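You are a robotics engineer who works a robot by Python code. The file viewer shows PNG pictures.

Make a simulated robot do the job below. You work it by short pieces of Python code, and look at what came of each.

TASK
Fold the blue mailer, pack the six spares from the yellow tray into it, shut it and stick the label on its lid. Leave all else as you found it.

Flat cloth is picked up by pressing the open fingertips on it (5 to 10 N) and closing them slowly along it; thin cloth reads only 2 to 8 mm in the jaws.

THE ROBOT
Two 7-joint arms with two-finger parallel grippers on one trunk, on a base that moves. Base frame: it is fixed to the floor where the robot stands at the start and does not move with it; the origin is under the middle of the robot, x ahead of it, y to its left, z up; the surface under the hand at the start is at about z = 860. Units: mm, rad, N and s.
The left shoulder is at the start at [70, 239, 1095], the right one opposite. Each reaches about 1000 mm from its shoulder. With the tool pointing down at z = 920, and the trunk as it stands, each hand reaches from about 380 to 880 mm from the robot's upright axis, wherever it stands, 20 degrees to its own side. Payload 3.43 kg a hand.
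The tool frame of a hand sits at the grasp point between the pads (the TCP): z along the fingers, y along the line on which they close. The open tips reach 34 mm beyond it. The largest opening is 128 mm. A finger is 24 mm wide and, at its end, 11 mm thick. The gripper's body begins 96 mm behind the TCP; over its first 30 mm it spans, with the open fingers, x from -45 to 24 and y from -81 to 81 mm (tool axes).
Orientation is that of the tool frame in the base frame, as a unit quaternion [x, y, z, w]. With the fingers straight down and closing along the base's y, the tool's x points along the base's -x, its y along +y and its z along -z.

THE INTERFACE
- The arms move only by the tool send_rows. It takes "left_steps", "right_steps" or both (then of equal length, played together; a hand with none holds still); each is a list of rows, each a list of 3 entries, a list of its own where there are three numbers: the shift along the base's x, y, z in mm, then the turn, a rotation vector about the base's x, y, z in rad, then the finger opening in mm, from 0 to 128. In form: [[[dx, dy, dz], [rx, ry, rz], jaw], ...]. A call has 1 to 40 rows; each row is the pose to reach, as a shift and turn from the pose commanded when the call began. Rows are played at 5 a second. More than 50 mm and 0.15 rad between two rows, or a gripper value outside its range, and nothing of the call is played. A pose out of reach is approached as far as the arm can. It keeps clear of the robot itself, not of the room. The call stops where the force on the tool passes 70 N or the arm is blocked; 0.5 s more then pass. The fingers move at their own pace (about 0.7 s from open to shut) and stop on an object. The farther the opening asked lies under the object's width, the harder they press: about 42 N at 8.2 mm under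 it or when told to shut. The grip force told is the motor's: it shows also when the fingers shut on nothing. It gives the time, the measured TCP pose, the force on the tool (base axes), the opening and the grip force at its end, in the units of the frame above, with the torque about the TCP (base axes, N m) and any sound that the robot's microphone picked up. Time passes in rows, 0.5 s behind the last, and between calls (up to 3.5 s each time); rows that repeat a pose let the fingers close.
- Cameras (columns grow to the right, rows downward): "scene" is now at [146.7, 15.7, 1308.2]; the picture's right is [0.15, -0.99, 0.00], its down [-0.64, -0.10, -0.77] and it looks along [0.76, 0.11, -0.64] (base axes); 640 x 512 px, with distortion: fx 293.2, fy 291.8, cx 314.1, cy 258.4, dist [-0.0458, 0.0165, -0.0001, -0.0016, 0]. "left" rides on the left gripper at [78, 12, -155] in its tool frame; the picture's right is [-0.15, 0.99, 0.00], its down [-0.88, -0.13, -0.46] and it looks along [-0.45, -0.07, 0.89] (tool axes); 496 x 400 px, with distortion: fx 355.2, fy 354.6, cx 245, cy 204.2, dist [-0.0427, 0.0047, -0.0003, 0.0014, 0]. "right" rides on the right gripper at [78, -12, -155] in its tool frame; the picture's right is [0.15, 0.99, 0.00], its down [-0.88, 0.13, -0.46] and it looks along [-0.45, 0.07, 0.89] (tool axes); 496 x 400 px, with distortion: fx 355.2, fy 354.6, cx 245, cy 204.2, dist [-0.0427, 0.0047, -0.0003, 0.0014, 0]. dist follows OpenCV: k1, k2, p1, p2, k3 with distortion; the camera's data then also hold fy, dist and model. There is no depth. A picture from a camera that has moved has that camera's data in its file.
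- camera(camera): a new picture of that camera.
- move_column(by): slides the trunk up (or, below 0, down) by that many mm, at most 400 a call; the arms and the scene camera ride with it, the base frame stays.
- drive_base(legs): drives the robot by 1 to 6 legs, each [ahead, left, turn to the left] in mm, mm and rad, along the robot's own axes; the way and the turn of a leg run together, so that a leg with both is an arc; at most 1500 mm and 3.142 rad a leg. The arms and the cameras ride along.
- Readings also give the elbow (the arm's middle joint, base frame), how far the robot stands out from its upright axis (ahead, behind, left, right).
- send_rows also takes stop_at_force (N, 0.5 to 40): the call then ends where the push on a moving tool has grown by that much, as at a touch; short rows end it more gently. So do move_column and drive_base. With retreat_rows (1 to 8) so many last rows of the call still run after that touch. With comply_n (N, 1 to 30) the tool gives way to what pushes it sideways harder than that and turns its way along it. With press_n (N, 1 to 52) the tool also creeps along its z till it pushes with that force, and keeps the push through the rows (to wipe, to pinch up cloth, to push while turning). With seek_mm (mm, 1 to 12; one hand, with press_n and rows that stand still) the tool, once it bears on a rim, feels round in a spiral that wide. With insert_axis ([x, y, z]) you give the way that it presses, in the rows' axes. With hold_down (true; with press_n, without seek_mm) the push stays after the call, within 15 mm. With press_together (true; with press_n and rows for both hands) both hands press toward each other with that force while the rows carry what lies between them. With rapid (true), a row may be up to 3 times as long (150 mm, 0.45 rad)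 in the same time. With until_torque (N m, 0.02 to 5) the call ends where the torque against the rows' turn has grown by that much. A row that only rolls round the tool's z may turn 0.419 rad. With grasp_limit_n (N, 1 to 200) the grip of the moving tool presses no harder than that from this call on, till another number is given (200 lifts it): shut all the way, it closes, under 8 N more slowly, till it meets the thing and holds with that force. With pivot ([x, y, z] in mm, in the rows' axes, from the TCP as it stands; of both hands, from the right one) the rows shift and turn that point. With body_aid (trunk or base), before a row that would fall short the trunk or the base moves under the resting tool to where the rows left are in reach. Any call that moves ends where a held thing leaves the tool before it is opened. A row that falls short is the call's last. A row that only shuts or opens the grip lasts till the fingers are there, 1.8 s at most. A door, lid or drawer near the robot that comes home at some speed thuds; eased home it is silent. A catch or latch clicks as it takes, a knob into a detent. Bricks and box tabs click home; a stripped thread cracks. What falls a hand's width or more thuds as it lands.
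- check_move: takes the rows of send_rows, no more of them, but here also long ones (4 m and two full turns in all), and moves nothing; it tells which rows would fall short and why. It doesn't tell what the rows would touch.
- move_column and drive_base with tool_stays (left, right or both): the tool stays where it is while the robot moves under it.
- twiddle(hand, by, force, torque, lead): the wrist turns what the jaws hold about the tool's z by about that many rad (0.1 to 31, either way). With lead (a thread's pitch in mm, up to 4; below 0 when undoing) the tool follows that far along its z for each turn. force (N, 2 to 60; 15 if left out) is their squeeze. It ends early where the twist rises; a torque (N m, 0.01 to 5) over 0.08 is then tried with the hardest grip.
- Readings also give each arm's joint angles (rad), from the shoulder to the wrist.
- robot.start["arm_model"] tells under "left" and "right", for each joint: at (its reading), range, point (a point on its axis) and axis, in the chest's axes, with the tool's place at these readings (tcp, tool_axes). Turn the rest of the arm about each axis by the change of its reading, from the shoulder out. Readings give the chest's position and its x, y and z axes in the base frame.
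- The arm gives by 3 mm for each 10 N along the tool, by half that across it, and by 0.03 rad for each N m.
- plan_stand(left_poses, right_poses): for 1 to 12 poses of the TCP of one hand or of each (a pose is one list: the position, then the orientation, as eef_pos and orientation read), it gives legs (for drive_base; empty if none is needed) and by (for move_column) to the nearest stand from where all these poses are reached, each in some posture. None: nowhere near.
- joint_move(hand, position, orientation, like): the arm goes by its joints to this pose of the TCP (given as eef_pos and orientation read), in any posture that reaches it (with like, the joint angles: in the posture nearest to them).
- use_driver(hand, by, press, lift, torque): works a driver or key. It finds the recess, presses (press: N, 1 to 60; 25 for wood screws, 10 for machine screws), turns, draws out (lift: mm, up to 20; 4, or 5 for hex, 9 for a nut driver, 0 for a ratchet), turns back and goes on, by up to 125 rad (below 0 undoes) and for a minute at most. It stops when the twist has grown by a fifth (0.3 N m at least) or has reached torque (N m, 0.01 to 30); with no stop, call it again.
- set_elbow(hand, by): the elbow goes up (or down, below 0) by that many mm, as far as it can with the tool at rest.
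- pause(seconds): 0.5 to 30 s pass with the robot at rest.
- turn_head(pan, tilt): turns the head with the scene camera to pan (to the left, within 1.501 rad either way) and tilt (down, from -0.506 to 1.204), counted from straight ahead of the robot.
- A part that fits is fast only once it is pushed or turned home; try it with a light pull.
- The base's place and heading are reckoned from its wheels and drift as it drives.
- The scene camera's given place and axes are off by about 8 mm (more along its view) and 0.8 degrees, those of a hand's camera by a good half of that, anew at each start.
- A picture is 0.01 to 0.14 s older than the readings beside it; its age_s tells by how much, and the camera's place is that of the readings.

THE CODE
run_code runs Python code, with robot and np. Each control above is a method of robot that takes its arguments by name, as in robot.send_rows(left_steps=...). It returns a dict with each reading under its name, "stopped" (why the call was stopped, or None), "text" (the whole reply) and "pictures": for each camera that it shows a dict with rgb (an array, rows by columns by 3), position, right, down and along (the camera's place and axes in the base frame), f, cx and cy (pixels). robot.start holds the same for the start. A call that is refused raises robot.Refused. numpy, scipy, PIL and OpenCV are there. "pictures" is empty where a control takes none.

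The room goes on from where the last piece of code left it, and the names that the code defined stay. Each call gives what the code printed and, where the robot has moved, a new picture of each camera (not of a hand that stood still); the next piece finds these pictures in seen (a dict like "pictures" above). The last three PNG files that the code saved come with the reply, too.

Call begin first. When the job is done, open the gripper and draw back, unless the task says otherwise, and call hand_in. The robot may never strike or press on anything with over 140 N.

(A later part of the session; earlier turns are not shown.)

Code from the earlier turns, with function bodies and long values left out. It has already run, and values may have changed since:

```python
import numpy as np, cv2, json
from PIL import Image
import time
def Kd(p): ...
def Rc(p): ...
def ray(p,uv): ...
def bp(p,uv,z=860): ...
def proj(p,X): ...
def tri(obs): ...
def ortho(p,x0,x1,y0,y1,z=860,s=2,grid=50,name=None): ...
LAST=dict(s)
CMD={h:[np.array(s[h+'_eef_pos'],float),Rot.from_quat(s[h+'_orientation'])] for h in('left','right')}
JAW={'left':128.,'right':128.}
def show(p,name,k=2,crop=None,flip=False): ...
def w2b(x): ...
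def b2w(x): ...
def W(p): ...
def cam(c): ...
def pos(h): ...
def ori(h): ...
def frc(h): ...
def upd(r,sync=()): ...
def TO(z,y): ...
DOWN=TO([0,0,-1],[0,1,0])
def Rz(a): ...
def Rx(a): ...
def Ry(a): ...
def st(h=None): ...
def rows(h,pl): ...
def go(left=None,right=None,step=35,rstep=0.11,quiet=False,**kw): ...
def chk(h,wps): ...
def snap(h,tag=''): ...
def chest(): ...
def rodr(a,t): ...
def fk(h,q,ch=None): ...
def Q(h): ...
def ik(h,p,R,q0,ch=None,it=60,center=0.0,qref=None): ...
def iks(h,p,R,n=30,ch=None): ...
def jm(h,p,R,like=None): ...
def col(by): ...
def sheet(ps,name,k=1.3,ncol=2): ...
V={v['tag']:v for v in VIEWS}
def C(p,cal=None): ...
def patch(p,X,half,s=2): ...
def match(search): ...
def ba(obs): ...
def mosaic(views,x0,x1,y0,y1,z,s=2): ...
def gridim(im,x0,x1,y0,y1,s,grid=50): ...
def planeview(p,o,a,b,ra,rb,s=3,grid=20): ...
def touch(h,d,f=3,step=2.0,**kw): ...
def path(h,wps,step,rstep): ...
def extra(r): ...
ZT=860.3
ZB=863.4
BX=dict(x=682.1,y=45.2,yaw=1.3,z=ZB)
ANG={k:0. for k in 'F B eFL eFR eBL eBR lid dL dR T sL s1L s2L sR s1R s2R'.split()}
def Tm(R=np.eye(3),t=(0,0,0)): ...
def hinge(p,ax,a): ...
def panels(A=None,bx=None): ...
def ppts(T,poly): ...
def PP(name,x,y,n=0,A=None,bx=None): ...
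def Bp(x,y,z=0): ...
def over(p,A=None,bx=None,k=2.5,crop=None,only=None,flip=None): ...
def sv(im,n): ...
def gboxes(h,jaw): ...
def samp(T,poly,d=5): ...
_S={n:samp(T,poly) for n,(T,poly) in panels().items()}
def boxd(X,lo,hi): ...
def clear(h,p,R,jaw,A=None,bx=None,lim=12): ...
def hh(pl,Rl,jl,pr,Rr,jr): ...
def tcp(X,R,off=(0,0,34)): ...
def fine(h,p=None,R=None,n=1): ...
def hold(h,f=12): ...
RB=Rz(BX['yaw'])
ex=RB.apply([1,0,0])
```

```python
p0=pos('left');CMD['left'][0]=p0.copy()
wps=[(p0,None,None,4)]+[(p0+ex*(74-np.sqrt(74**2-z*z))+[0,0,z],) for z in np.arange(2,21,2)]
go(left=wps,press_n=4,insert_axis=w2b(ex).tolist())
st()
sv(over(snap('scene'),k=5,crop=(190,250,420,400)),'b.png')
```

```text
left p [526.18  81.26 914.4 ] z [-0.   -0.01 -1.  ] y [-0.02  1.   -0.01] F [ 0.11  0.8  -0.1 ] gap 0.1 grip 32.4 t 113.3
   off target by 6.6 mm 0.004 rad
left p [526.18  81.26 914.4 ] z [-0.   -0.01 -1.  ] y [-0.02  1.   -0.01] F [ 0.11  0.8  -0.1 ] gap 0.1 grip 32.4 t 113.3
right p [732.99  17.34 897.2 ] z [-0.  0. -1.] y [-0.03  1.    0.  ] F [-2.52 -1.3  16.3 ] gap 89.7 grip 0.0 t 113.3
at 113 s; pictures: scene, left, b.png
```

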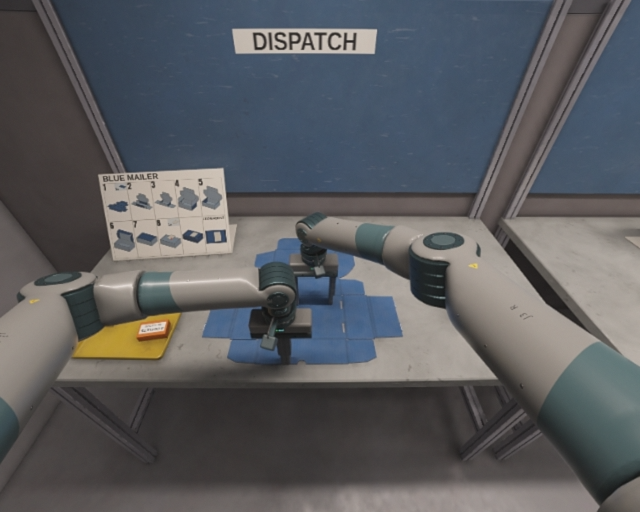

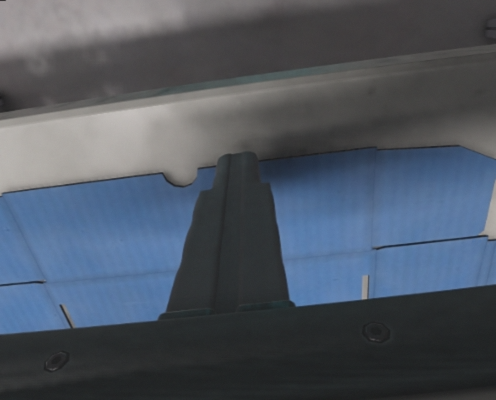

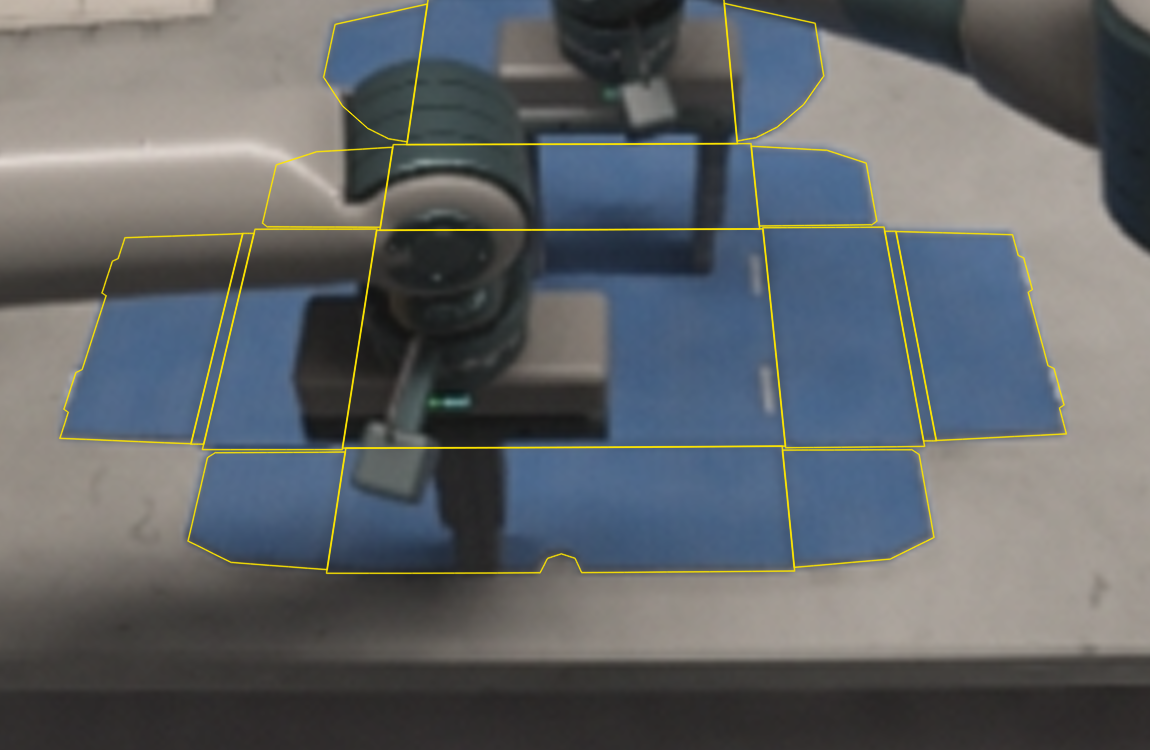

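```python
go(left=[([511,81.5,914],RB*DOWN),([511,81.5,897],)],step=10)
touch('left',[0,0,-6],2,0.7)
touch('left',ex*10,4,1.0)
CMD['left'][1]=ori('left')
p0=pos('left');CMD['left'][0]=p0.copy()
go(left=[(p0,None,None,6)],press_n=7,insert_axis=w2b(ex).tolist())
st('right')
a=snap('left')
p0=pos('left')
go(left=[(p0+[0,0,5],None,None,4)],press_n=7,insert_axis=w2b(ex).tolist())
b=snap('left')
sv(np.vstack([over(a,k=3,crop=(0,130,496,290)),over(b,k=3,crop=(0,130,496,290))]),'a.png')
```

```text
left p [512.84  81.7  896.7 ] z [ 0.  0. -1.] y [-0.02  1.    0.  ] F [-1.19 -0.2   0.8 ] gap 0.1 grip 32.4 t 114.6
STOPPED stopped in row 7 (left hand): the force on the tool changed by as much as was asked; the commanded pose now lies on the row's line, as far along as the tool got
left p [512.22  82.08 894.3 ] z [ 0.  0. -1.] y [-0.02  1.    0.  ] F [ 0.25 -1.    0.6 ] gap 0.1 grip 32.2 t 116.6
   off target by 3.6 mm 0.000 rad
STOPPED stopped in row 5 (left hand): the force on the tool changed by as much as was asked; the commanded pose now lies on the row's line, as far along as the tool got
left p [514.6   80.93 894.  ] z [ 0. -0. -1.] y [-0.02  1.   -0.  ] F [-0.04  0.63  0.9 ] gap 0.1 grip 33.1 t 118.0
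   off target by 7.7 mm 0.003 rad
left p [516.44  82.4  894.4 ] z [-0.01  0.   -1.  ] y [-0.02  1.    0.  ] F [-6.75  1.48  2.6 ] gap 0.1 grip 32.4 t 119.4
right p [732.99  17.34 897.2 ] z [ 0.  0. -1.] y [-0.03  1.    0.  ] F [-1.47 -1.26 17.  ] gap 89.7 grip 0.0 t 119.4
left p [517.16  82.   896.8 ] z [-0.01  0.   -1.  ] y [-0.02  1.    0.  ] F [-5.26  0.47 -0.7 ] gap 0.1 grip 32.3 t 120.5
at 121 s; pictures: scene, left, a.png
```

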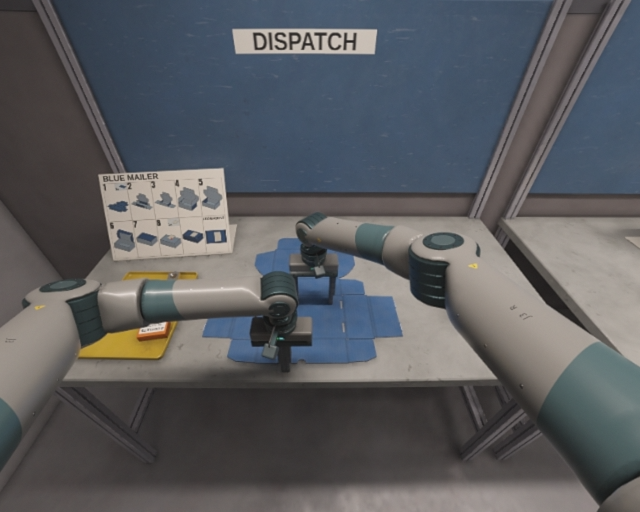

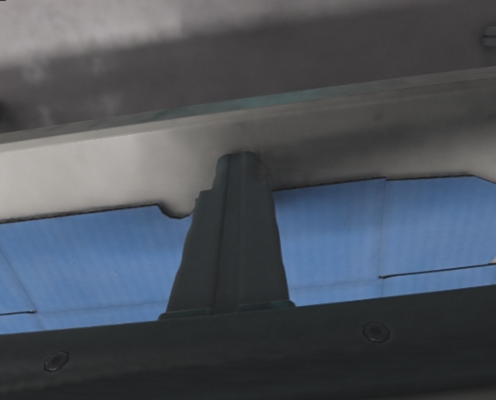

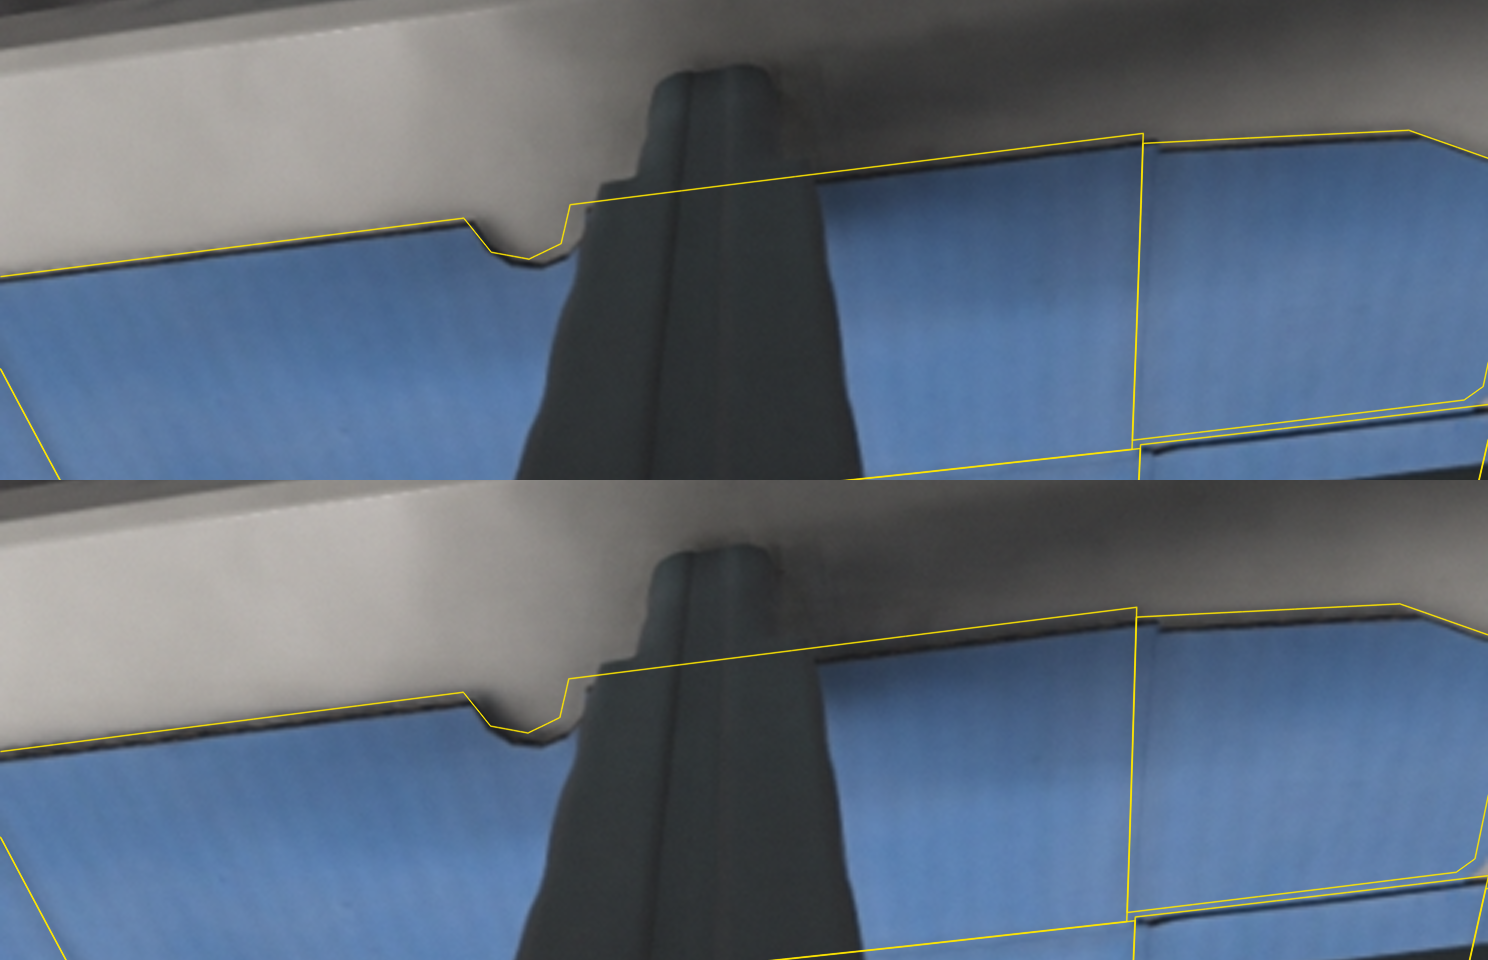

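```python
p0=pos('left');CMD['left'][0]=p0.copy()
f=lambda z:74-np.sqrt(74**2-z*z)
wps=[(p0+ex*(f(z+3)-f(3))+[0,0,z],) for z in np.arange(3,25,3)]
go(left=wps,press_n=7,insert_axis=w2b(ex).tolist())
st()
b=snap('left')
sv(over(b,k=3,crop=(0,100,496,330)),'a.png')
```

```text
left p [536.26  81.06 922.7 ] z [ 0.  0. -1.] y [-0.03  1.    0.  ] F [-0.07  0.12 -0.1 ] gap 0.1 grip 33.3 t 122.7
   off target by 14.2 mm 0.010 rad
left p [536.26  81.06 922.7 ] z [ 0.  0. -1.] y [-0.03  1.    0.  ] F [-0.07  0.12 -0.1 ] gap 0.1 grip 33.3 t 122.7
right p [734.26  17.83 896.3 ] z [ 0.  0. -1.] y [-0.03  1.    0.  ] F [-0.85 -0.08 17.3 ] gap 89.6 grip 0.1 t 122.7
at 123 s; pictures: scene, left, a.png
```

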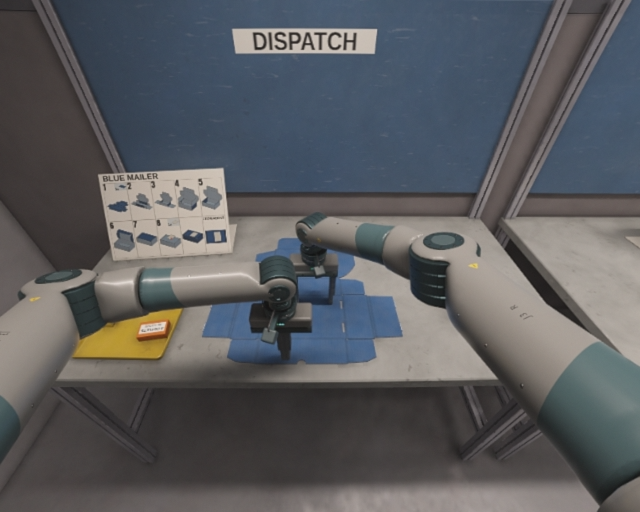

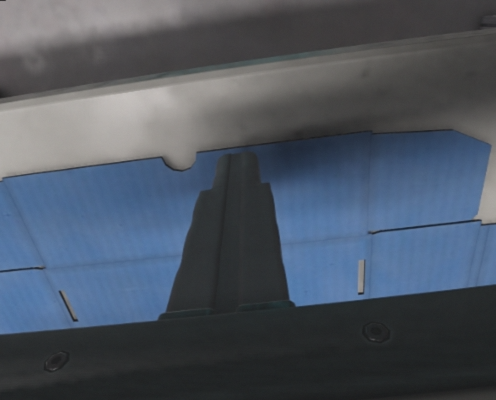

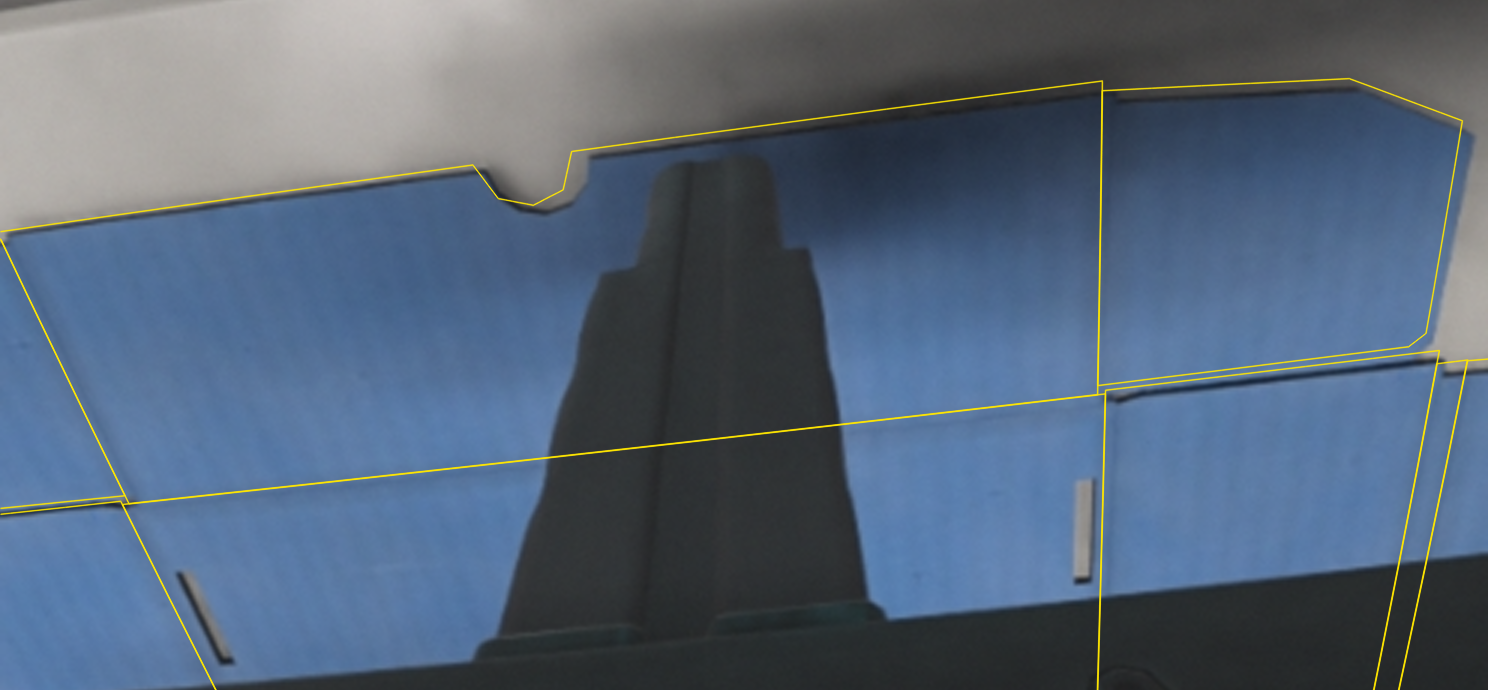

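```python
go(left=[([520,100,960],),([520,330,1020],DOWN)])
upd(robot.pause(seconds=0.5),('right',))
p0=pos('right')
go(right=[(p0,None,None,3),(p0-ex*104,),(None,None,None,2)],step=8,press_n=10)
a=snap('right');b=snap('scene')
BX['x']-=102.3;BX['y']-=2
sv(over(a),'a.png');sv(over(b,k=5,crop=(170,250,440,430)),'b.png')
```

```text
left p [ 521.14  332.29 1020.3 ] z [ 0.  0. -1.] y [0.01 1.   0.  ] F [ 0.39 -0.1   0.4 ] gap 0.1 grip 32.1 t 125.1
right p [628.05  13.39 896.6 ] z [ 0. -0. -1.] y [-0.03  1.   -0.  ] F [ 4.19 -0.6   9.6 ] gap 89.6 grip 0.0 t 129.4
   off target by 3.1 mm 0.004 rad
at 129 s; pictures: scene, right, left, a.png, b.png
```

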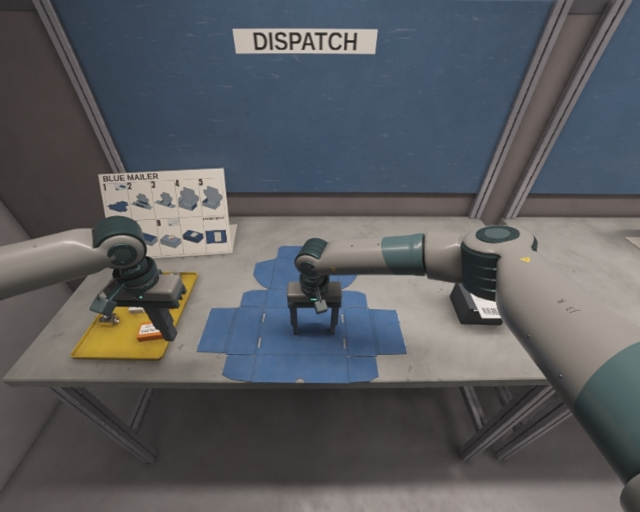

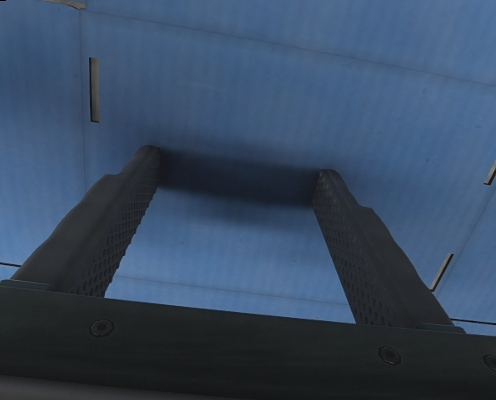

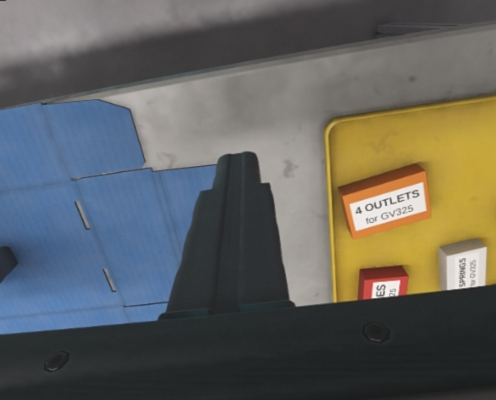

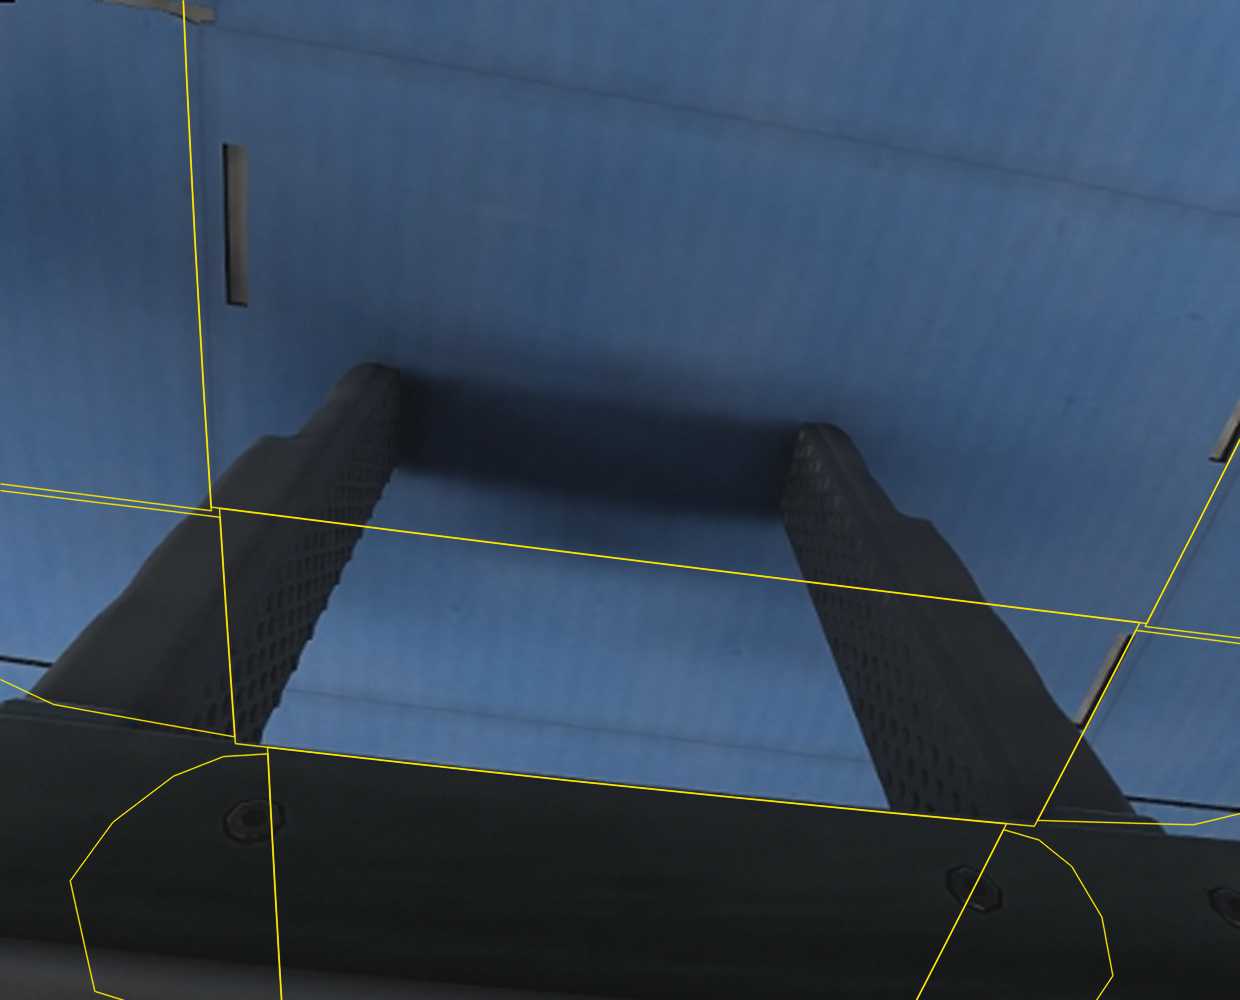

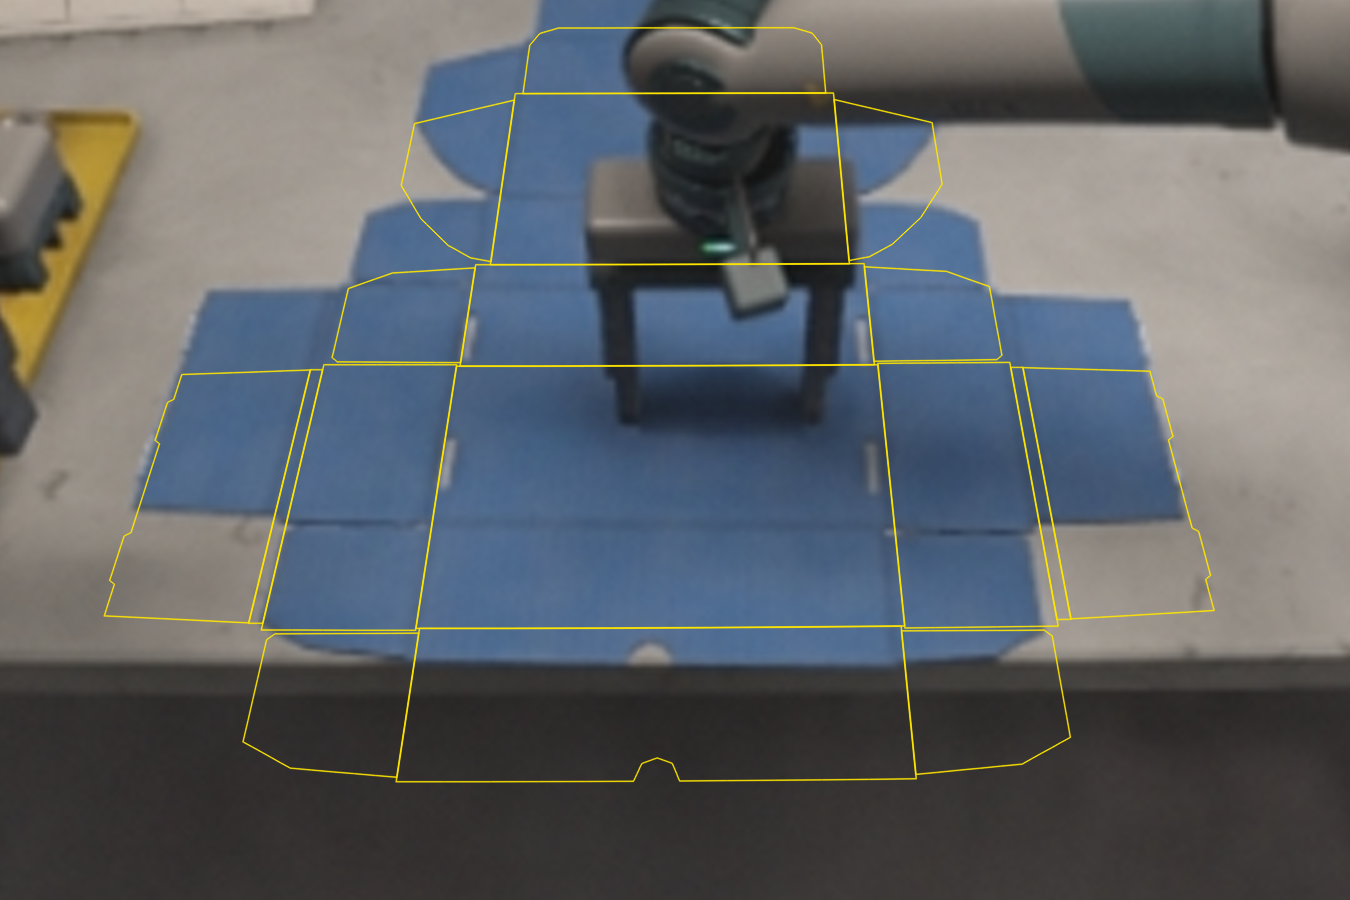

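```python
from scipy.optimize import minimize
from scipy.ndimage import map_coordinates
def snap(h,tag=''):
    r=robot.camera(camera=h); upd(r); p=W(r['pictures'][h]); p['tag']=tag; p['cam']=h
    if h!='scene': p['tp']=pos(h);p['tR']=ori(h)
    p['hands']={k:(pos(k),ori(k),LAST[k+'_finger_gap'],fk(k,Q(k))[2]) for k in('left','right')}
    return p
def robmask(p):
    cp=C(p);m=np.zeros(p['rgb'].shape[:2],np.uint8)
    def hull(X):
        c=(X-cp['position'])@Rc(cp).T;ok=(c[:,2]>10)&(np.hypot(c[:,0],c[:,1])<2*c[:,2])
        if ok.sum()>2: cv2.fillConvexPoly(m,cv2.convexHull(proj(cp,X[ok]).astype(np.int32)),1)
    for h,(tp,tR,j,pts) in p['hands'].items():
        for k,(lo,hi) in gboxes(h,j).items():
            if h==p['cam'] and k in('cam','wr','side'): continue
            g=np.array([[a,b,c] for a in np.linspace(lo[0],hi[0],3) for b in np.linspace(lo[1],hi[1],9) for c in np.linspace(lo[2],hi[2],5)])
            hull(tR.apply(g)+tp)
        if h!=p['cam']:
            sph=np.random.default_rng(0).normal(size=(60,3));sph/=np.linalg.norm(sph,axis=1)[:,None]
            for a,b,r in((pts[3],pts[5],46),(pts[1],pts[3],62)):
                for t in np.linspace(0,0.9,10): hull(np.vstack([a+(b-a)*t+sph*r,a+(b-a)*(t+.1)+sph*r]))
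    return cv2.dilate(m,np.ones((7,7),np.uint8))
def esamp(poly,d=5):
    P=np.array(poly,float);o=[]
    for i in range(len(P)):
        a,b=P[i],P[(i+1)%len(P)];L=np.linalg.norm(b-a);n=max(1,int(L/d))
        for t in (np.arange(n)+.5)/n: o.append(np.r_[a+(b-a)*t,(b-a)/L])
    return np.array(o)
_E={n:esamp(poly) for n,(T,poly) in panels().items()}
_E['base']=np.vstack([_E['base']]+[esamp([(a,g*112),(b,g*112),(b,g*116.5),(a,g*116.5)],2) for g in(1,-1) for a,b in((-58,-25),(25,58))])
def visible(cp,X,PN,own):
    o=cp['position'];ok=np.ones(len(X),bool)
    for n,(T,poly) in PN.items():
        if n==own: continue
        oo=T[:3,:3].T@(o-T[:3,3]);XX=(X-T[:3,3])@T[:3,:3]
        den=oo[2]-XX[:,2];t=oo[2]/np.where(np.abs(den)<1e-6,1e-6,den);H=oo+(XX-oo)*t[:,None]
        cand=np.where((t>0)&((1-t)*np.linalg.norm(XX-oo,axis=1)>4))[0];P=np.array(poly,'f4')
        for i in cand:
            if cv2.pointPolygonTest(P,(float(H[i,0]),float(H[i,1])),False)>0: ok[i]=False
    return ok
def fit(views,free,only=None,scales=(6,3,1.5,0.9),apply=True,scan=None):
    val=lambda k:BX[k] if k in BX else ANG[k]
    x=np.array([val(k) for k in free],float);sc=np.array([{'x':1,'y':1,'z':1,'yaw':0.3}.get(k,1.0) for k in free])
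    def sp(x): return {k:v for k,v in zip(free,x) if k in ANG},{k:v for k,v in zip(free,x) if k in BX}
    cps=[C(v) for v in views];rms=[robmask(v) for v in views]
    for sg in scales:
        PN=panels(*sp(x));D=[]
        for v,cp,rm in zip(views,cps,rms):
            im=np.log(v['rgb'].astype('f4')+8);s_=sg*(0.6 if v['cam']=='scene' else 1)
            ch=[cv2.GaussianBlur(c,(0,0),max(s_,0.7)) for c in(im.mean(2)*0.7,(im[...,2]-im[...,0])*1.0)]
            G=[(cv2.Sobel(c,cv2.CV_32F,1,0)*s_/8,cv2.Sobel(c,cv2.CV_32F,0,1)*s_/8) for c in ch]
            sel={};rmd=cv2.dilate(rm,np.ones((int(2*s_)+1,)*2,np.uint8))
            for n,(T,poly) in PN.items():
                if only is not None and n not in only: continue
                X=ppts(T,_E[n][:,:2]);c=(X-cp['position'])@Rc(cp).T;uv=proj(cp,X).reshape(-1,2)
                ok=(c[:,2]>30)&(np.hypot(c[:,0],c[:,1])<1.6*c[:,2])&(uv[:,0]>3)&(uv[:,1]>3)&(uv[:,0]<rm.shape[1]-4)&(uv[:,1]<rm.shape[0]-4)
                ok[ok]=rmd[uv[ok,1].astype(int),uv[ok,0].astype(int)]==0
                if ok.any(): ok[ok]=visible(cp,X[ok],PN,n)
                if ok.any(): sel[n]=_E[n][ok]
            D.append((cp,G,sel))
        def cost(z):
            PN=panels(*sp(x+z*sc));tot=0
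            for cp,G,sel in D:
                if not sel: continue
                X=np.vstack([ppts(PN[n][0],e[:,:2]) for n,e in sel.items()]);X2=np.vstack([ppts(PN[n][0],e[:,:2]+e[:,2:]) for n,e in sel.items()])
                uv=proj(cp,np.vstack([X,X2])).reshape(2,-1,2);t=uv[1]-uv[0];L=np.linalg.norm(t,axis=1);t/=L[:,None]+1e-9;co=[uv[0][:,1],uv[0][:,0]]
                g=sum((map_coordinates(gx,co,order=1)*t[:,1]-map_coordinates(gy,co,order=1)*t[:,0])**2 for gx,gy in G)
                tot-=(np.tanh(np.sqrt(g)/0.15)*np.minimum(L,1)).sum()
            return tot
        z=np.zeros(len(x));c0=cost(z)
        for stp in (sg*2,sg,sg/2,sg/4):
            for it in range(6):
                imp=False
                for i in range(len(x)):
                    for g in(1,-1):
                        z2=z.copy();z2[i]+=g*stp;c=cost(z2)
                        if c<c0-1e-6: z,c0,imp=z2,c,True;break
                if not imp:break
        x=x+z*sc
    A,b=sp(x)
    if apply: ANG.update(A);BX.update(b)
    print({k:round(float(v),1) for k,v in zip(free,x)});return A,b
BX.update(x=632,y=46,yaw=0)
vs=[snap('scene'),snap('left'),snap('right')]
t0=time.time();fit(vs,['x','y','yaw']);print(time.time()-t0)
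def look(vs=None,crop=(150,190,470,430),name='a.png'):
    vs=vs or [snap('scene'),snap('left'),snap('right')]
    ims=[]
    for v in vs:
        im=over(v,k=750/(crop[2]-crop[0]),crop=crop) if v['cam']=='scene' else over(v,k=1.512,crop=(0,0,496,372),flip=True)
        c=np.zeros((563,750,3),np.uint8);c[:min(563,im.shape[0]),:min(750,im.shape[1])]=im[:563,:750];ims.append(c)
    if len(ims)%2 and len(ims)>1: ims.append(np.zeros_like(ims[0]))
    sv(np.vstack([np.hstack(ims[i:i+2]) for i in range(0,len(ims),2)]),name);return vs
look(vs);
```

```text
{'x': 634.5, 'y': 45.6, 'yaw': 0.2}
1.5149102210998535
at 129 s; pictures: a.png
```

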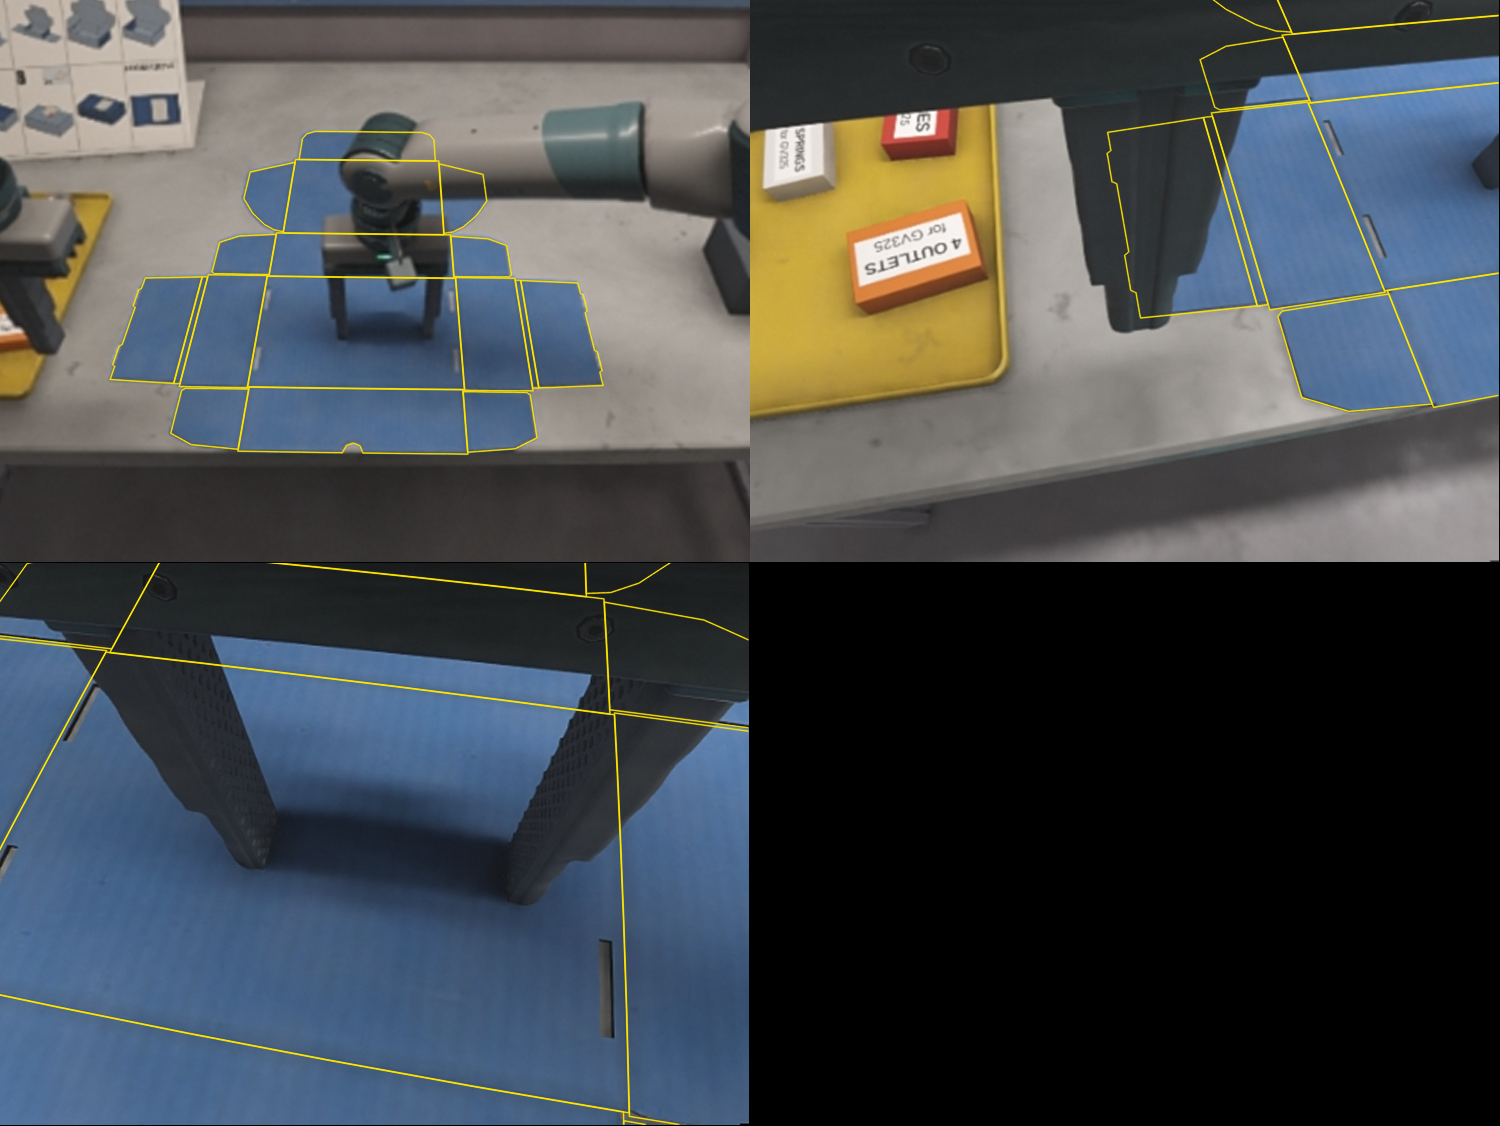

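```python
RB=Rz(BX['yaw']);ex=RB.apply([1,0,0])
CMD['right']=[pos('right'),ori('right')]
go(right=[(pos('right')+[0,0,40],RB*DOWN,90),(Bp(100,-240,75),None,0),(Bp(100,-240,37),None,0)],left=[(Bp(100,240,110),RB*DOWN,0),(Bp(100,240,37),None,0)])
for h in('left','right'):
    touch(h,[0,0,-10],2,1.0)
zl=pos('left')[2];zr=pos('right')[2]
go(left=[(np.r_[Bp(42,240)[:2],zl+0.3],RB*DOWN)],right=[(np.r_[Bp(42,-240)[:2],zr+0.3],RB*DOWN)],step=5)
go(left=[(pos('left')+[8,0,0],),(pos('left')+[8,0,100],)],right=[(pos('right')+[8,0,0],),(pos('right')+[8,0,100],)])
BX['x']-=44
vs=[snap('scene'),snap('left'),snap('right')];fit(vs,['x','y','yaw']);look(vs);
```

```text
left p [735.05 288.43 901.6 ] z [ 0. -0. -1.] y [ 0.  1. -0.] F [ 0.09 -0.44  0.2 ] gap 0.1 grip 32.9 t 133.0
   off target by 3.1 mm 0.006 rad
right p [ 735.45 -192.44  894.1 ] z [-0.01 -0.   -1.  ] y [-0.  1. -0.] F [-0.24 -0.14  0.5 ] gap 0.0 grip 32.6 t 133.0
   off target by 6.5 mm 0.007 rad
STOPPED stopped in row 10 (left hand): the force on the tool changed by as much as was asked; the commanded pose now lies on the row's line, as far along as the tool got
left p [732.36 286.87 894.5 ] z [ 0.  0. -1.] y [0. 1. 0.] F [-0.94 -1.2   1.  ] gap 0.1 grip 32.5 t 135.4
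   off target by 4.3 mm 0.006 rad
STOPPED stopped in row 4 (right hand): the force on the tool changed by as much as was asked; the commanded pose now lies on the row's line, as far along as the tool got
right p [ 734.8  -192.16  894.5 ] z [-0.01 -0.   -1.  ] y [-0.  1. -0.] F [-0.88 -0.59  0.4 ] gap 0.0 grip 32.3 t 136.7
   off target by 4.5 mm 0.007 rad
left p [676.29 285.74 895.6 ] z [ 0.    0.01 -1.  ] y [-0.01  1.    0.01] F [0. 0. 0.] gap 0.1 grip 32.9 t 139.6
right p [ 677.73 -194.67  893.4 ] z [ 0.01 -0.   -1.  ] y [-0.01  1.   -0.  ] F [ 0.41 -0.42  0.6 ] gap 0.0 grip 32.1 t 139.6
left p [686.1  284.89 996.8 ] z [ 0.  0. -1.] y [-0.01  1.    0.  ] F [ 0.02 -0.32 -0.6 ] gap 0.1 grip 32.7 t 141.8
right p [ 686.87 -194.93  993.6 ] z [ 0. -0. -1.] y [-0.01  1.   -0.  ] F [ 0.03  0.1  -0.3 ] gap 0.0 grip 32.9 t 141.8
{'x': 590.9, 'y': 46.5, 'yaw': 0.2}
at 142 s; pictures: scene, right, left, a.png
```

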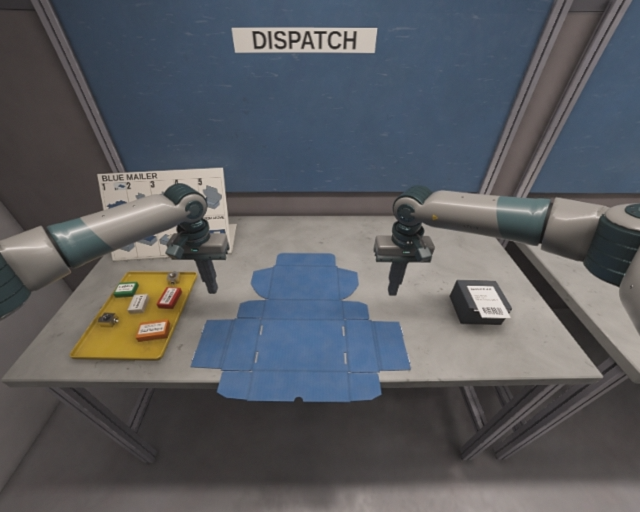

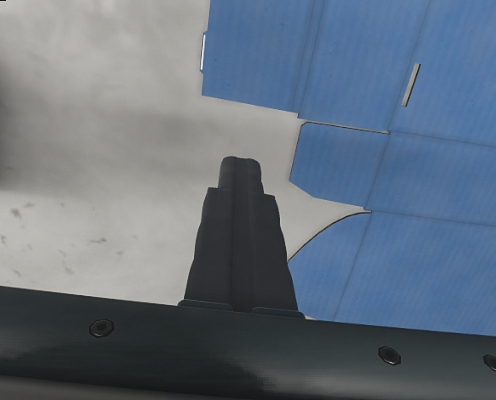

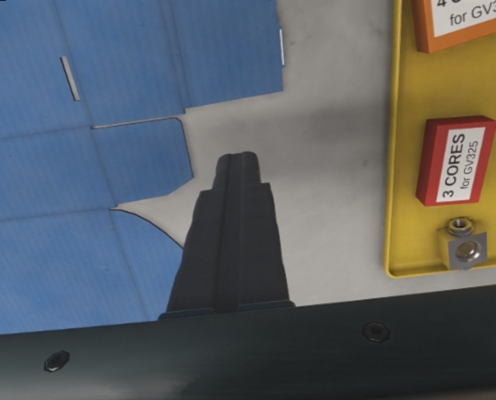

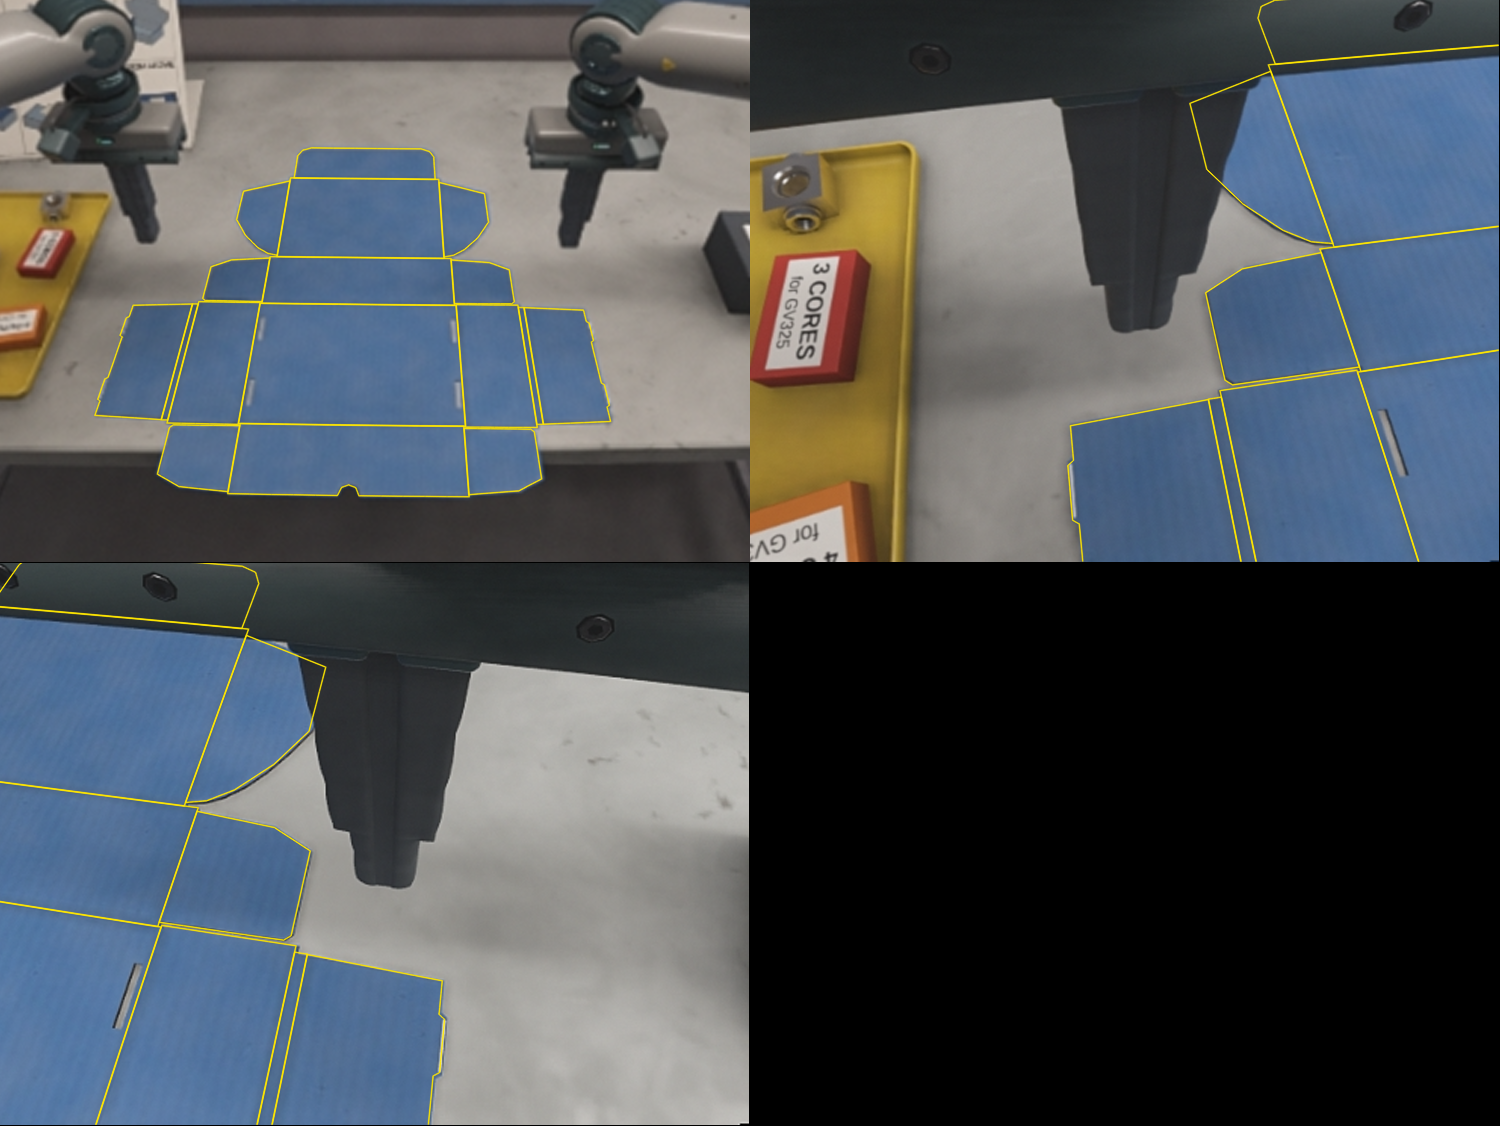

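```python
RB=Rz(BX['yaw']);ex=RB.apply([1,0,0])
Rf=RB*Ry(-40)*DOWN
tipF=lambda dx,dz,y=45:tcp(Bp(-79+dx,y,dz),Rf,(-12,0,34))
arc=lambda a,r=52:tipF(-r*np.cos(np.radians(a)),r*np.sin(np.radians(a)))
wl=[([560,250,1020],Ry(-20)*DOWN),(tipF(-110,60,100),Rf),(tipF(-100,-42),Rf),(tipF(-50,-42),Rf)]
chk('left',wl+[(arc(a),Rf) for a in(0,30,60,90,120)])
for a in(90,125): print(hh(arc(a),Rf,0,Bp(25,-55,34),RB*DOWN,90),clear('right',Bp(25,-55,34),RB*DOWN,90,dict(F=a)),clear('left',arc(a),Rf,0,dict(F=a)))
```

```text
left hand would fall short: row 2, 3 (row 2: joint 4 at its end (1 is at the shoulder); short by 98.0 mm and 0.157 rad; another posture of the arm reaches the last pose; with body_aid the robot looks for a place from which the rows are in reach)
(81.0, 'body', 'cam') {'base': (0.0, 'f+'), 'sR': (9.3, 'f-'), 'table': (3.1, 'f+')} {'F': (1.3, 'f+')}
(58.8, 'body', 'cam') {'base': (0.0, 'f+'), 'sR': (9.3, 'f-'), 'table': (3.1, 'f+')} {'F': (0.8, 'f-')}
at 142 s; pictures: scene
```

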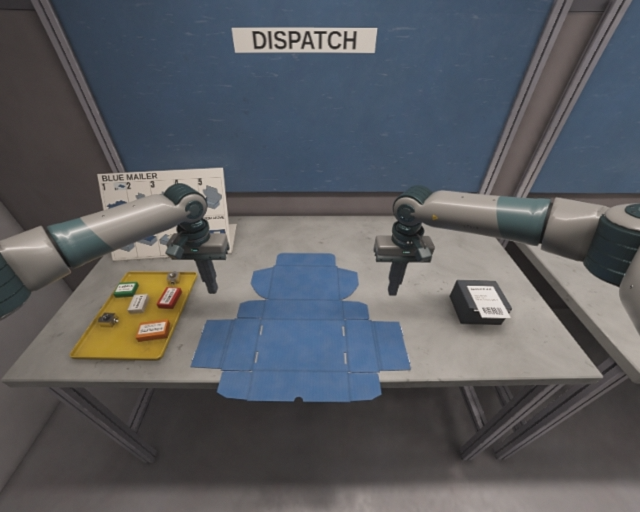

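```python
col(90)
wl=[([560,250,1020],Ry(-20)*DOWN),(tipF(-100,25,80),Rf),(tipF(-95,-42),Rf),(tipF(-50,-42),Rf)]
chk('left',wl+[(arc(a),Rf) for a in(0,30,60,90,120)])
chk('right',[(Bp(25,-55,80),RB*DOWN,90),(Bp(25,-55,37),RB*DOWN,90)])
for w in wl[1:]: print(clear('left',w[0],Rf,0))
```

```text
[] [8.2, 3.1, 1430.6]
every row is in reach
every row is in reach
{}
{'table': (-54.3, 'f+')}
{'F': (8.6, 'f+u'), 'table': (-54.3, 'f+')}
at 144 s; pictures: scene, right, left
```

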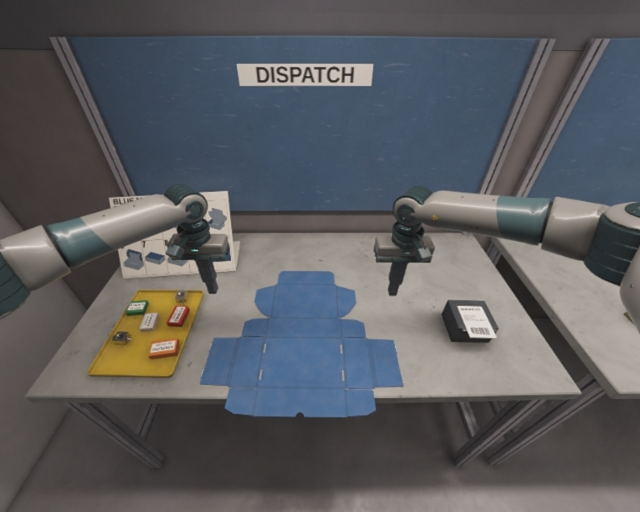

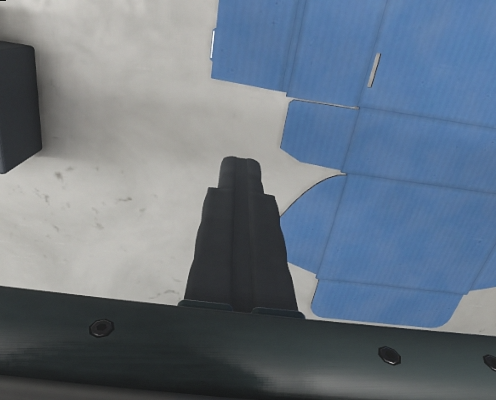

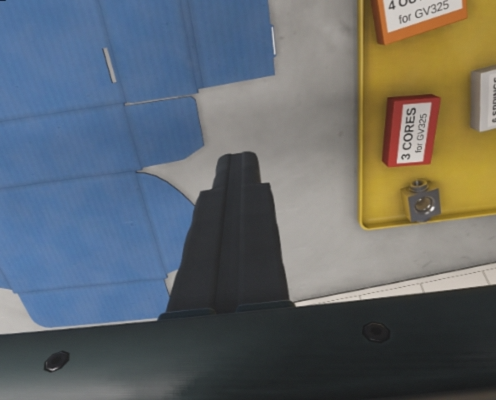

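```python
go(right=[(Bp(5,-50,90),RB*DOWN,90),(Bp(5,-50,40),RB*DOWN,90)])
hold('right',16)
go(left=wl[:3]);go(left=wl[3:],step=15)
def fm(h,t=1.2):
    r=robot.pause(seconds=t);upd(r);return frc(h)
F0=fm('left',2);print('F0',F0)
for w in [tipF(-50,-20),arc(0),arc(15),arc(30),arc(45),arc(60)]:
    go(left=[(w,Rf)],step=8,quiet=True);print(pos('left'),fm('left')-F0,frc('right'))
ANG['F']=60
vs=[snap('scene'),snap('left'),snap('right')];fit(vs,['x','y','yaw','F']);look(vs);
```

```text
right p [594.84  -4.89 906.3 ] z [-0.  0. -1.] y [-0.  1.  0.] F [0.52 0.79 0.2 ] gap 90.3 grip 0.0 t 146.2
   off target by 3.5 mm 0.003 rad
[]
right p [594.97  -5.95 897.3 ] z [ 0.  0. -1.] y [-0.  1.  0.] F [-1.66 -2.35 17.3 ] gap 90.3 grip 0.1 t 147.6
left p [385.56  90.63 840.1 ] z [ 0.64  0.   -0.76] y [0. 1. 0.] F [-0.05  1.36 -0.3 ] gap 0.1 grip 32.7 t 152.1
left p [429.5   90.11 840.9 ] z [ 0.64  0.   -0.76] y [0. 1. 0.] F [-0.1   0.03  0.2 ] gap 0.1 grip 32.8 t 153.2
F0 [1.11 1.05 0.  ]
[430.8   91.11 862.3 ] [-1.82 -1.38 -1.4 ] [-0.74 -0.84 15.3 ]
[427.23  90.92 882.3 ] [-2.92 -0.88 -3.2 ] [-0.82 -1.13 15.4 ]
[429.6  90.5 894.2] [-3.73 -1.18 -2.9 ] [-0.48 -1.01 15.7 ]
[434.39  90.98 905.8 ] [-3.91 -0.31 -3.  ] [-0.84 -0.81 16.  ]
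[444.67  90.73 919.4 ] [-2.4  -1.64 -3.9 ] [-1.18 -1.34 16.  ]
[451.47  89.85 926.5 ] [-4.43 -1.1  -2.5 ] [ 2.42 -0.23 15.8 ]
{'x': 590.0, 'y': 46.4, 'yaw': -1.2, 'F': 59.9}
at 168 s; pictures: scene, right, left, a.png
```

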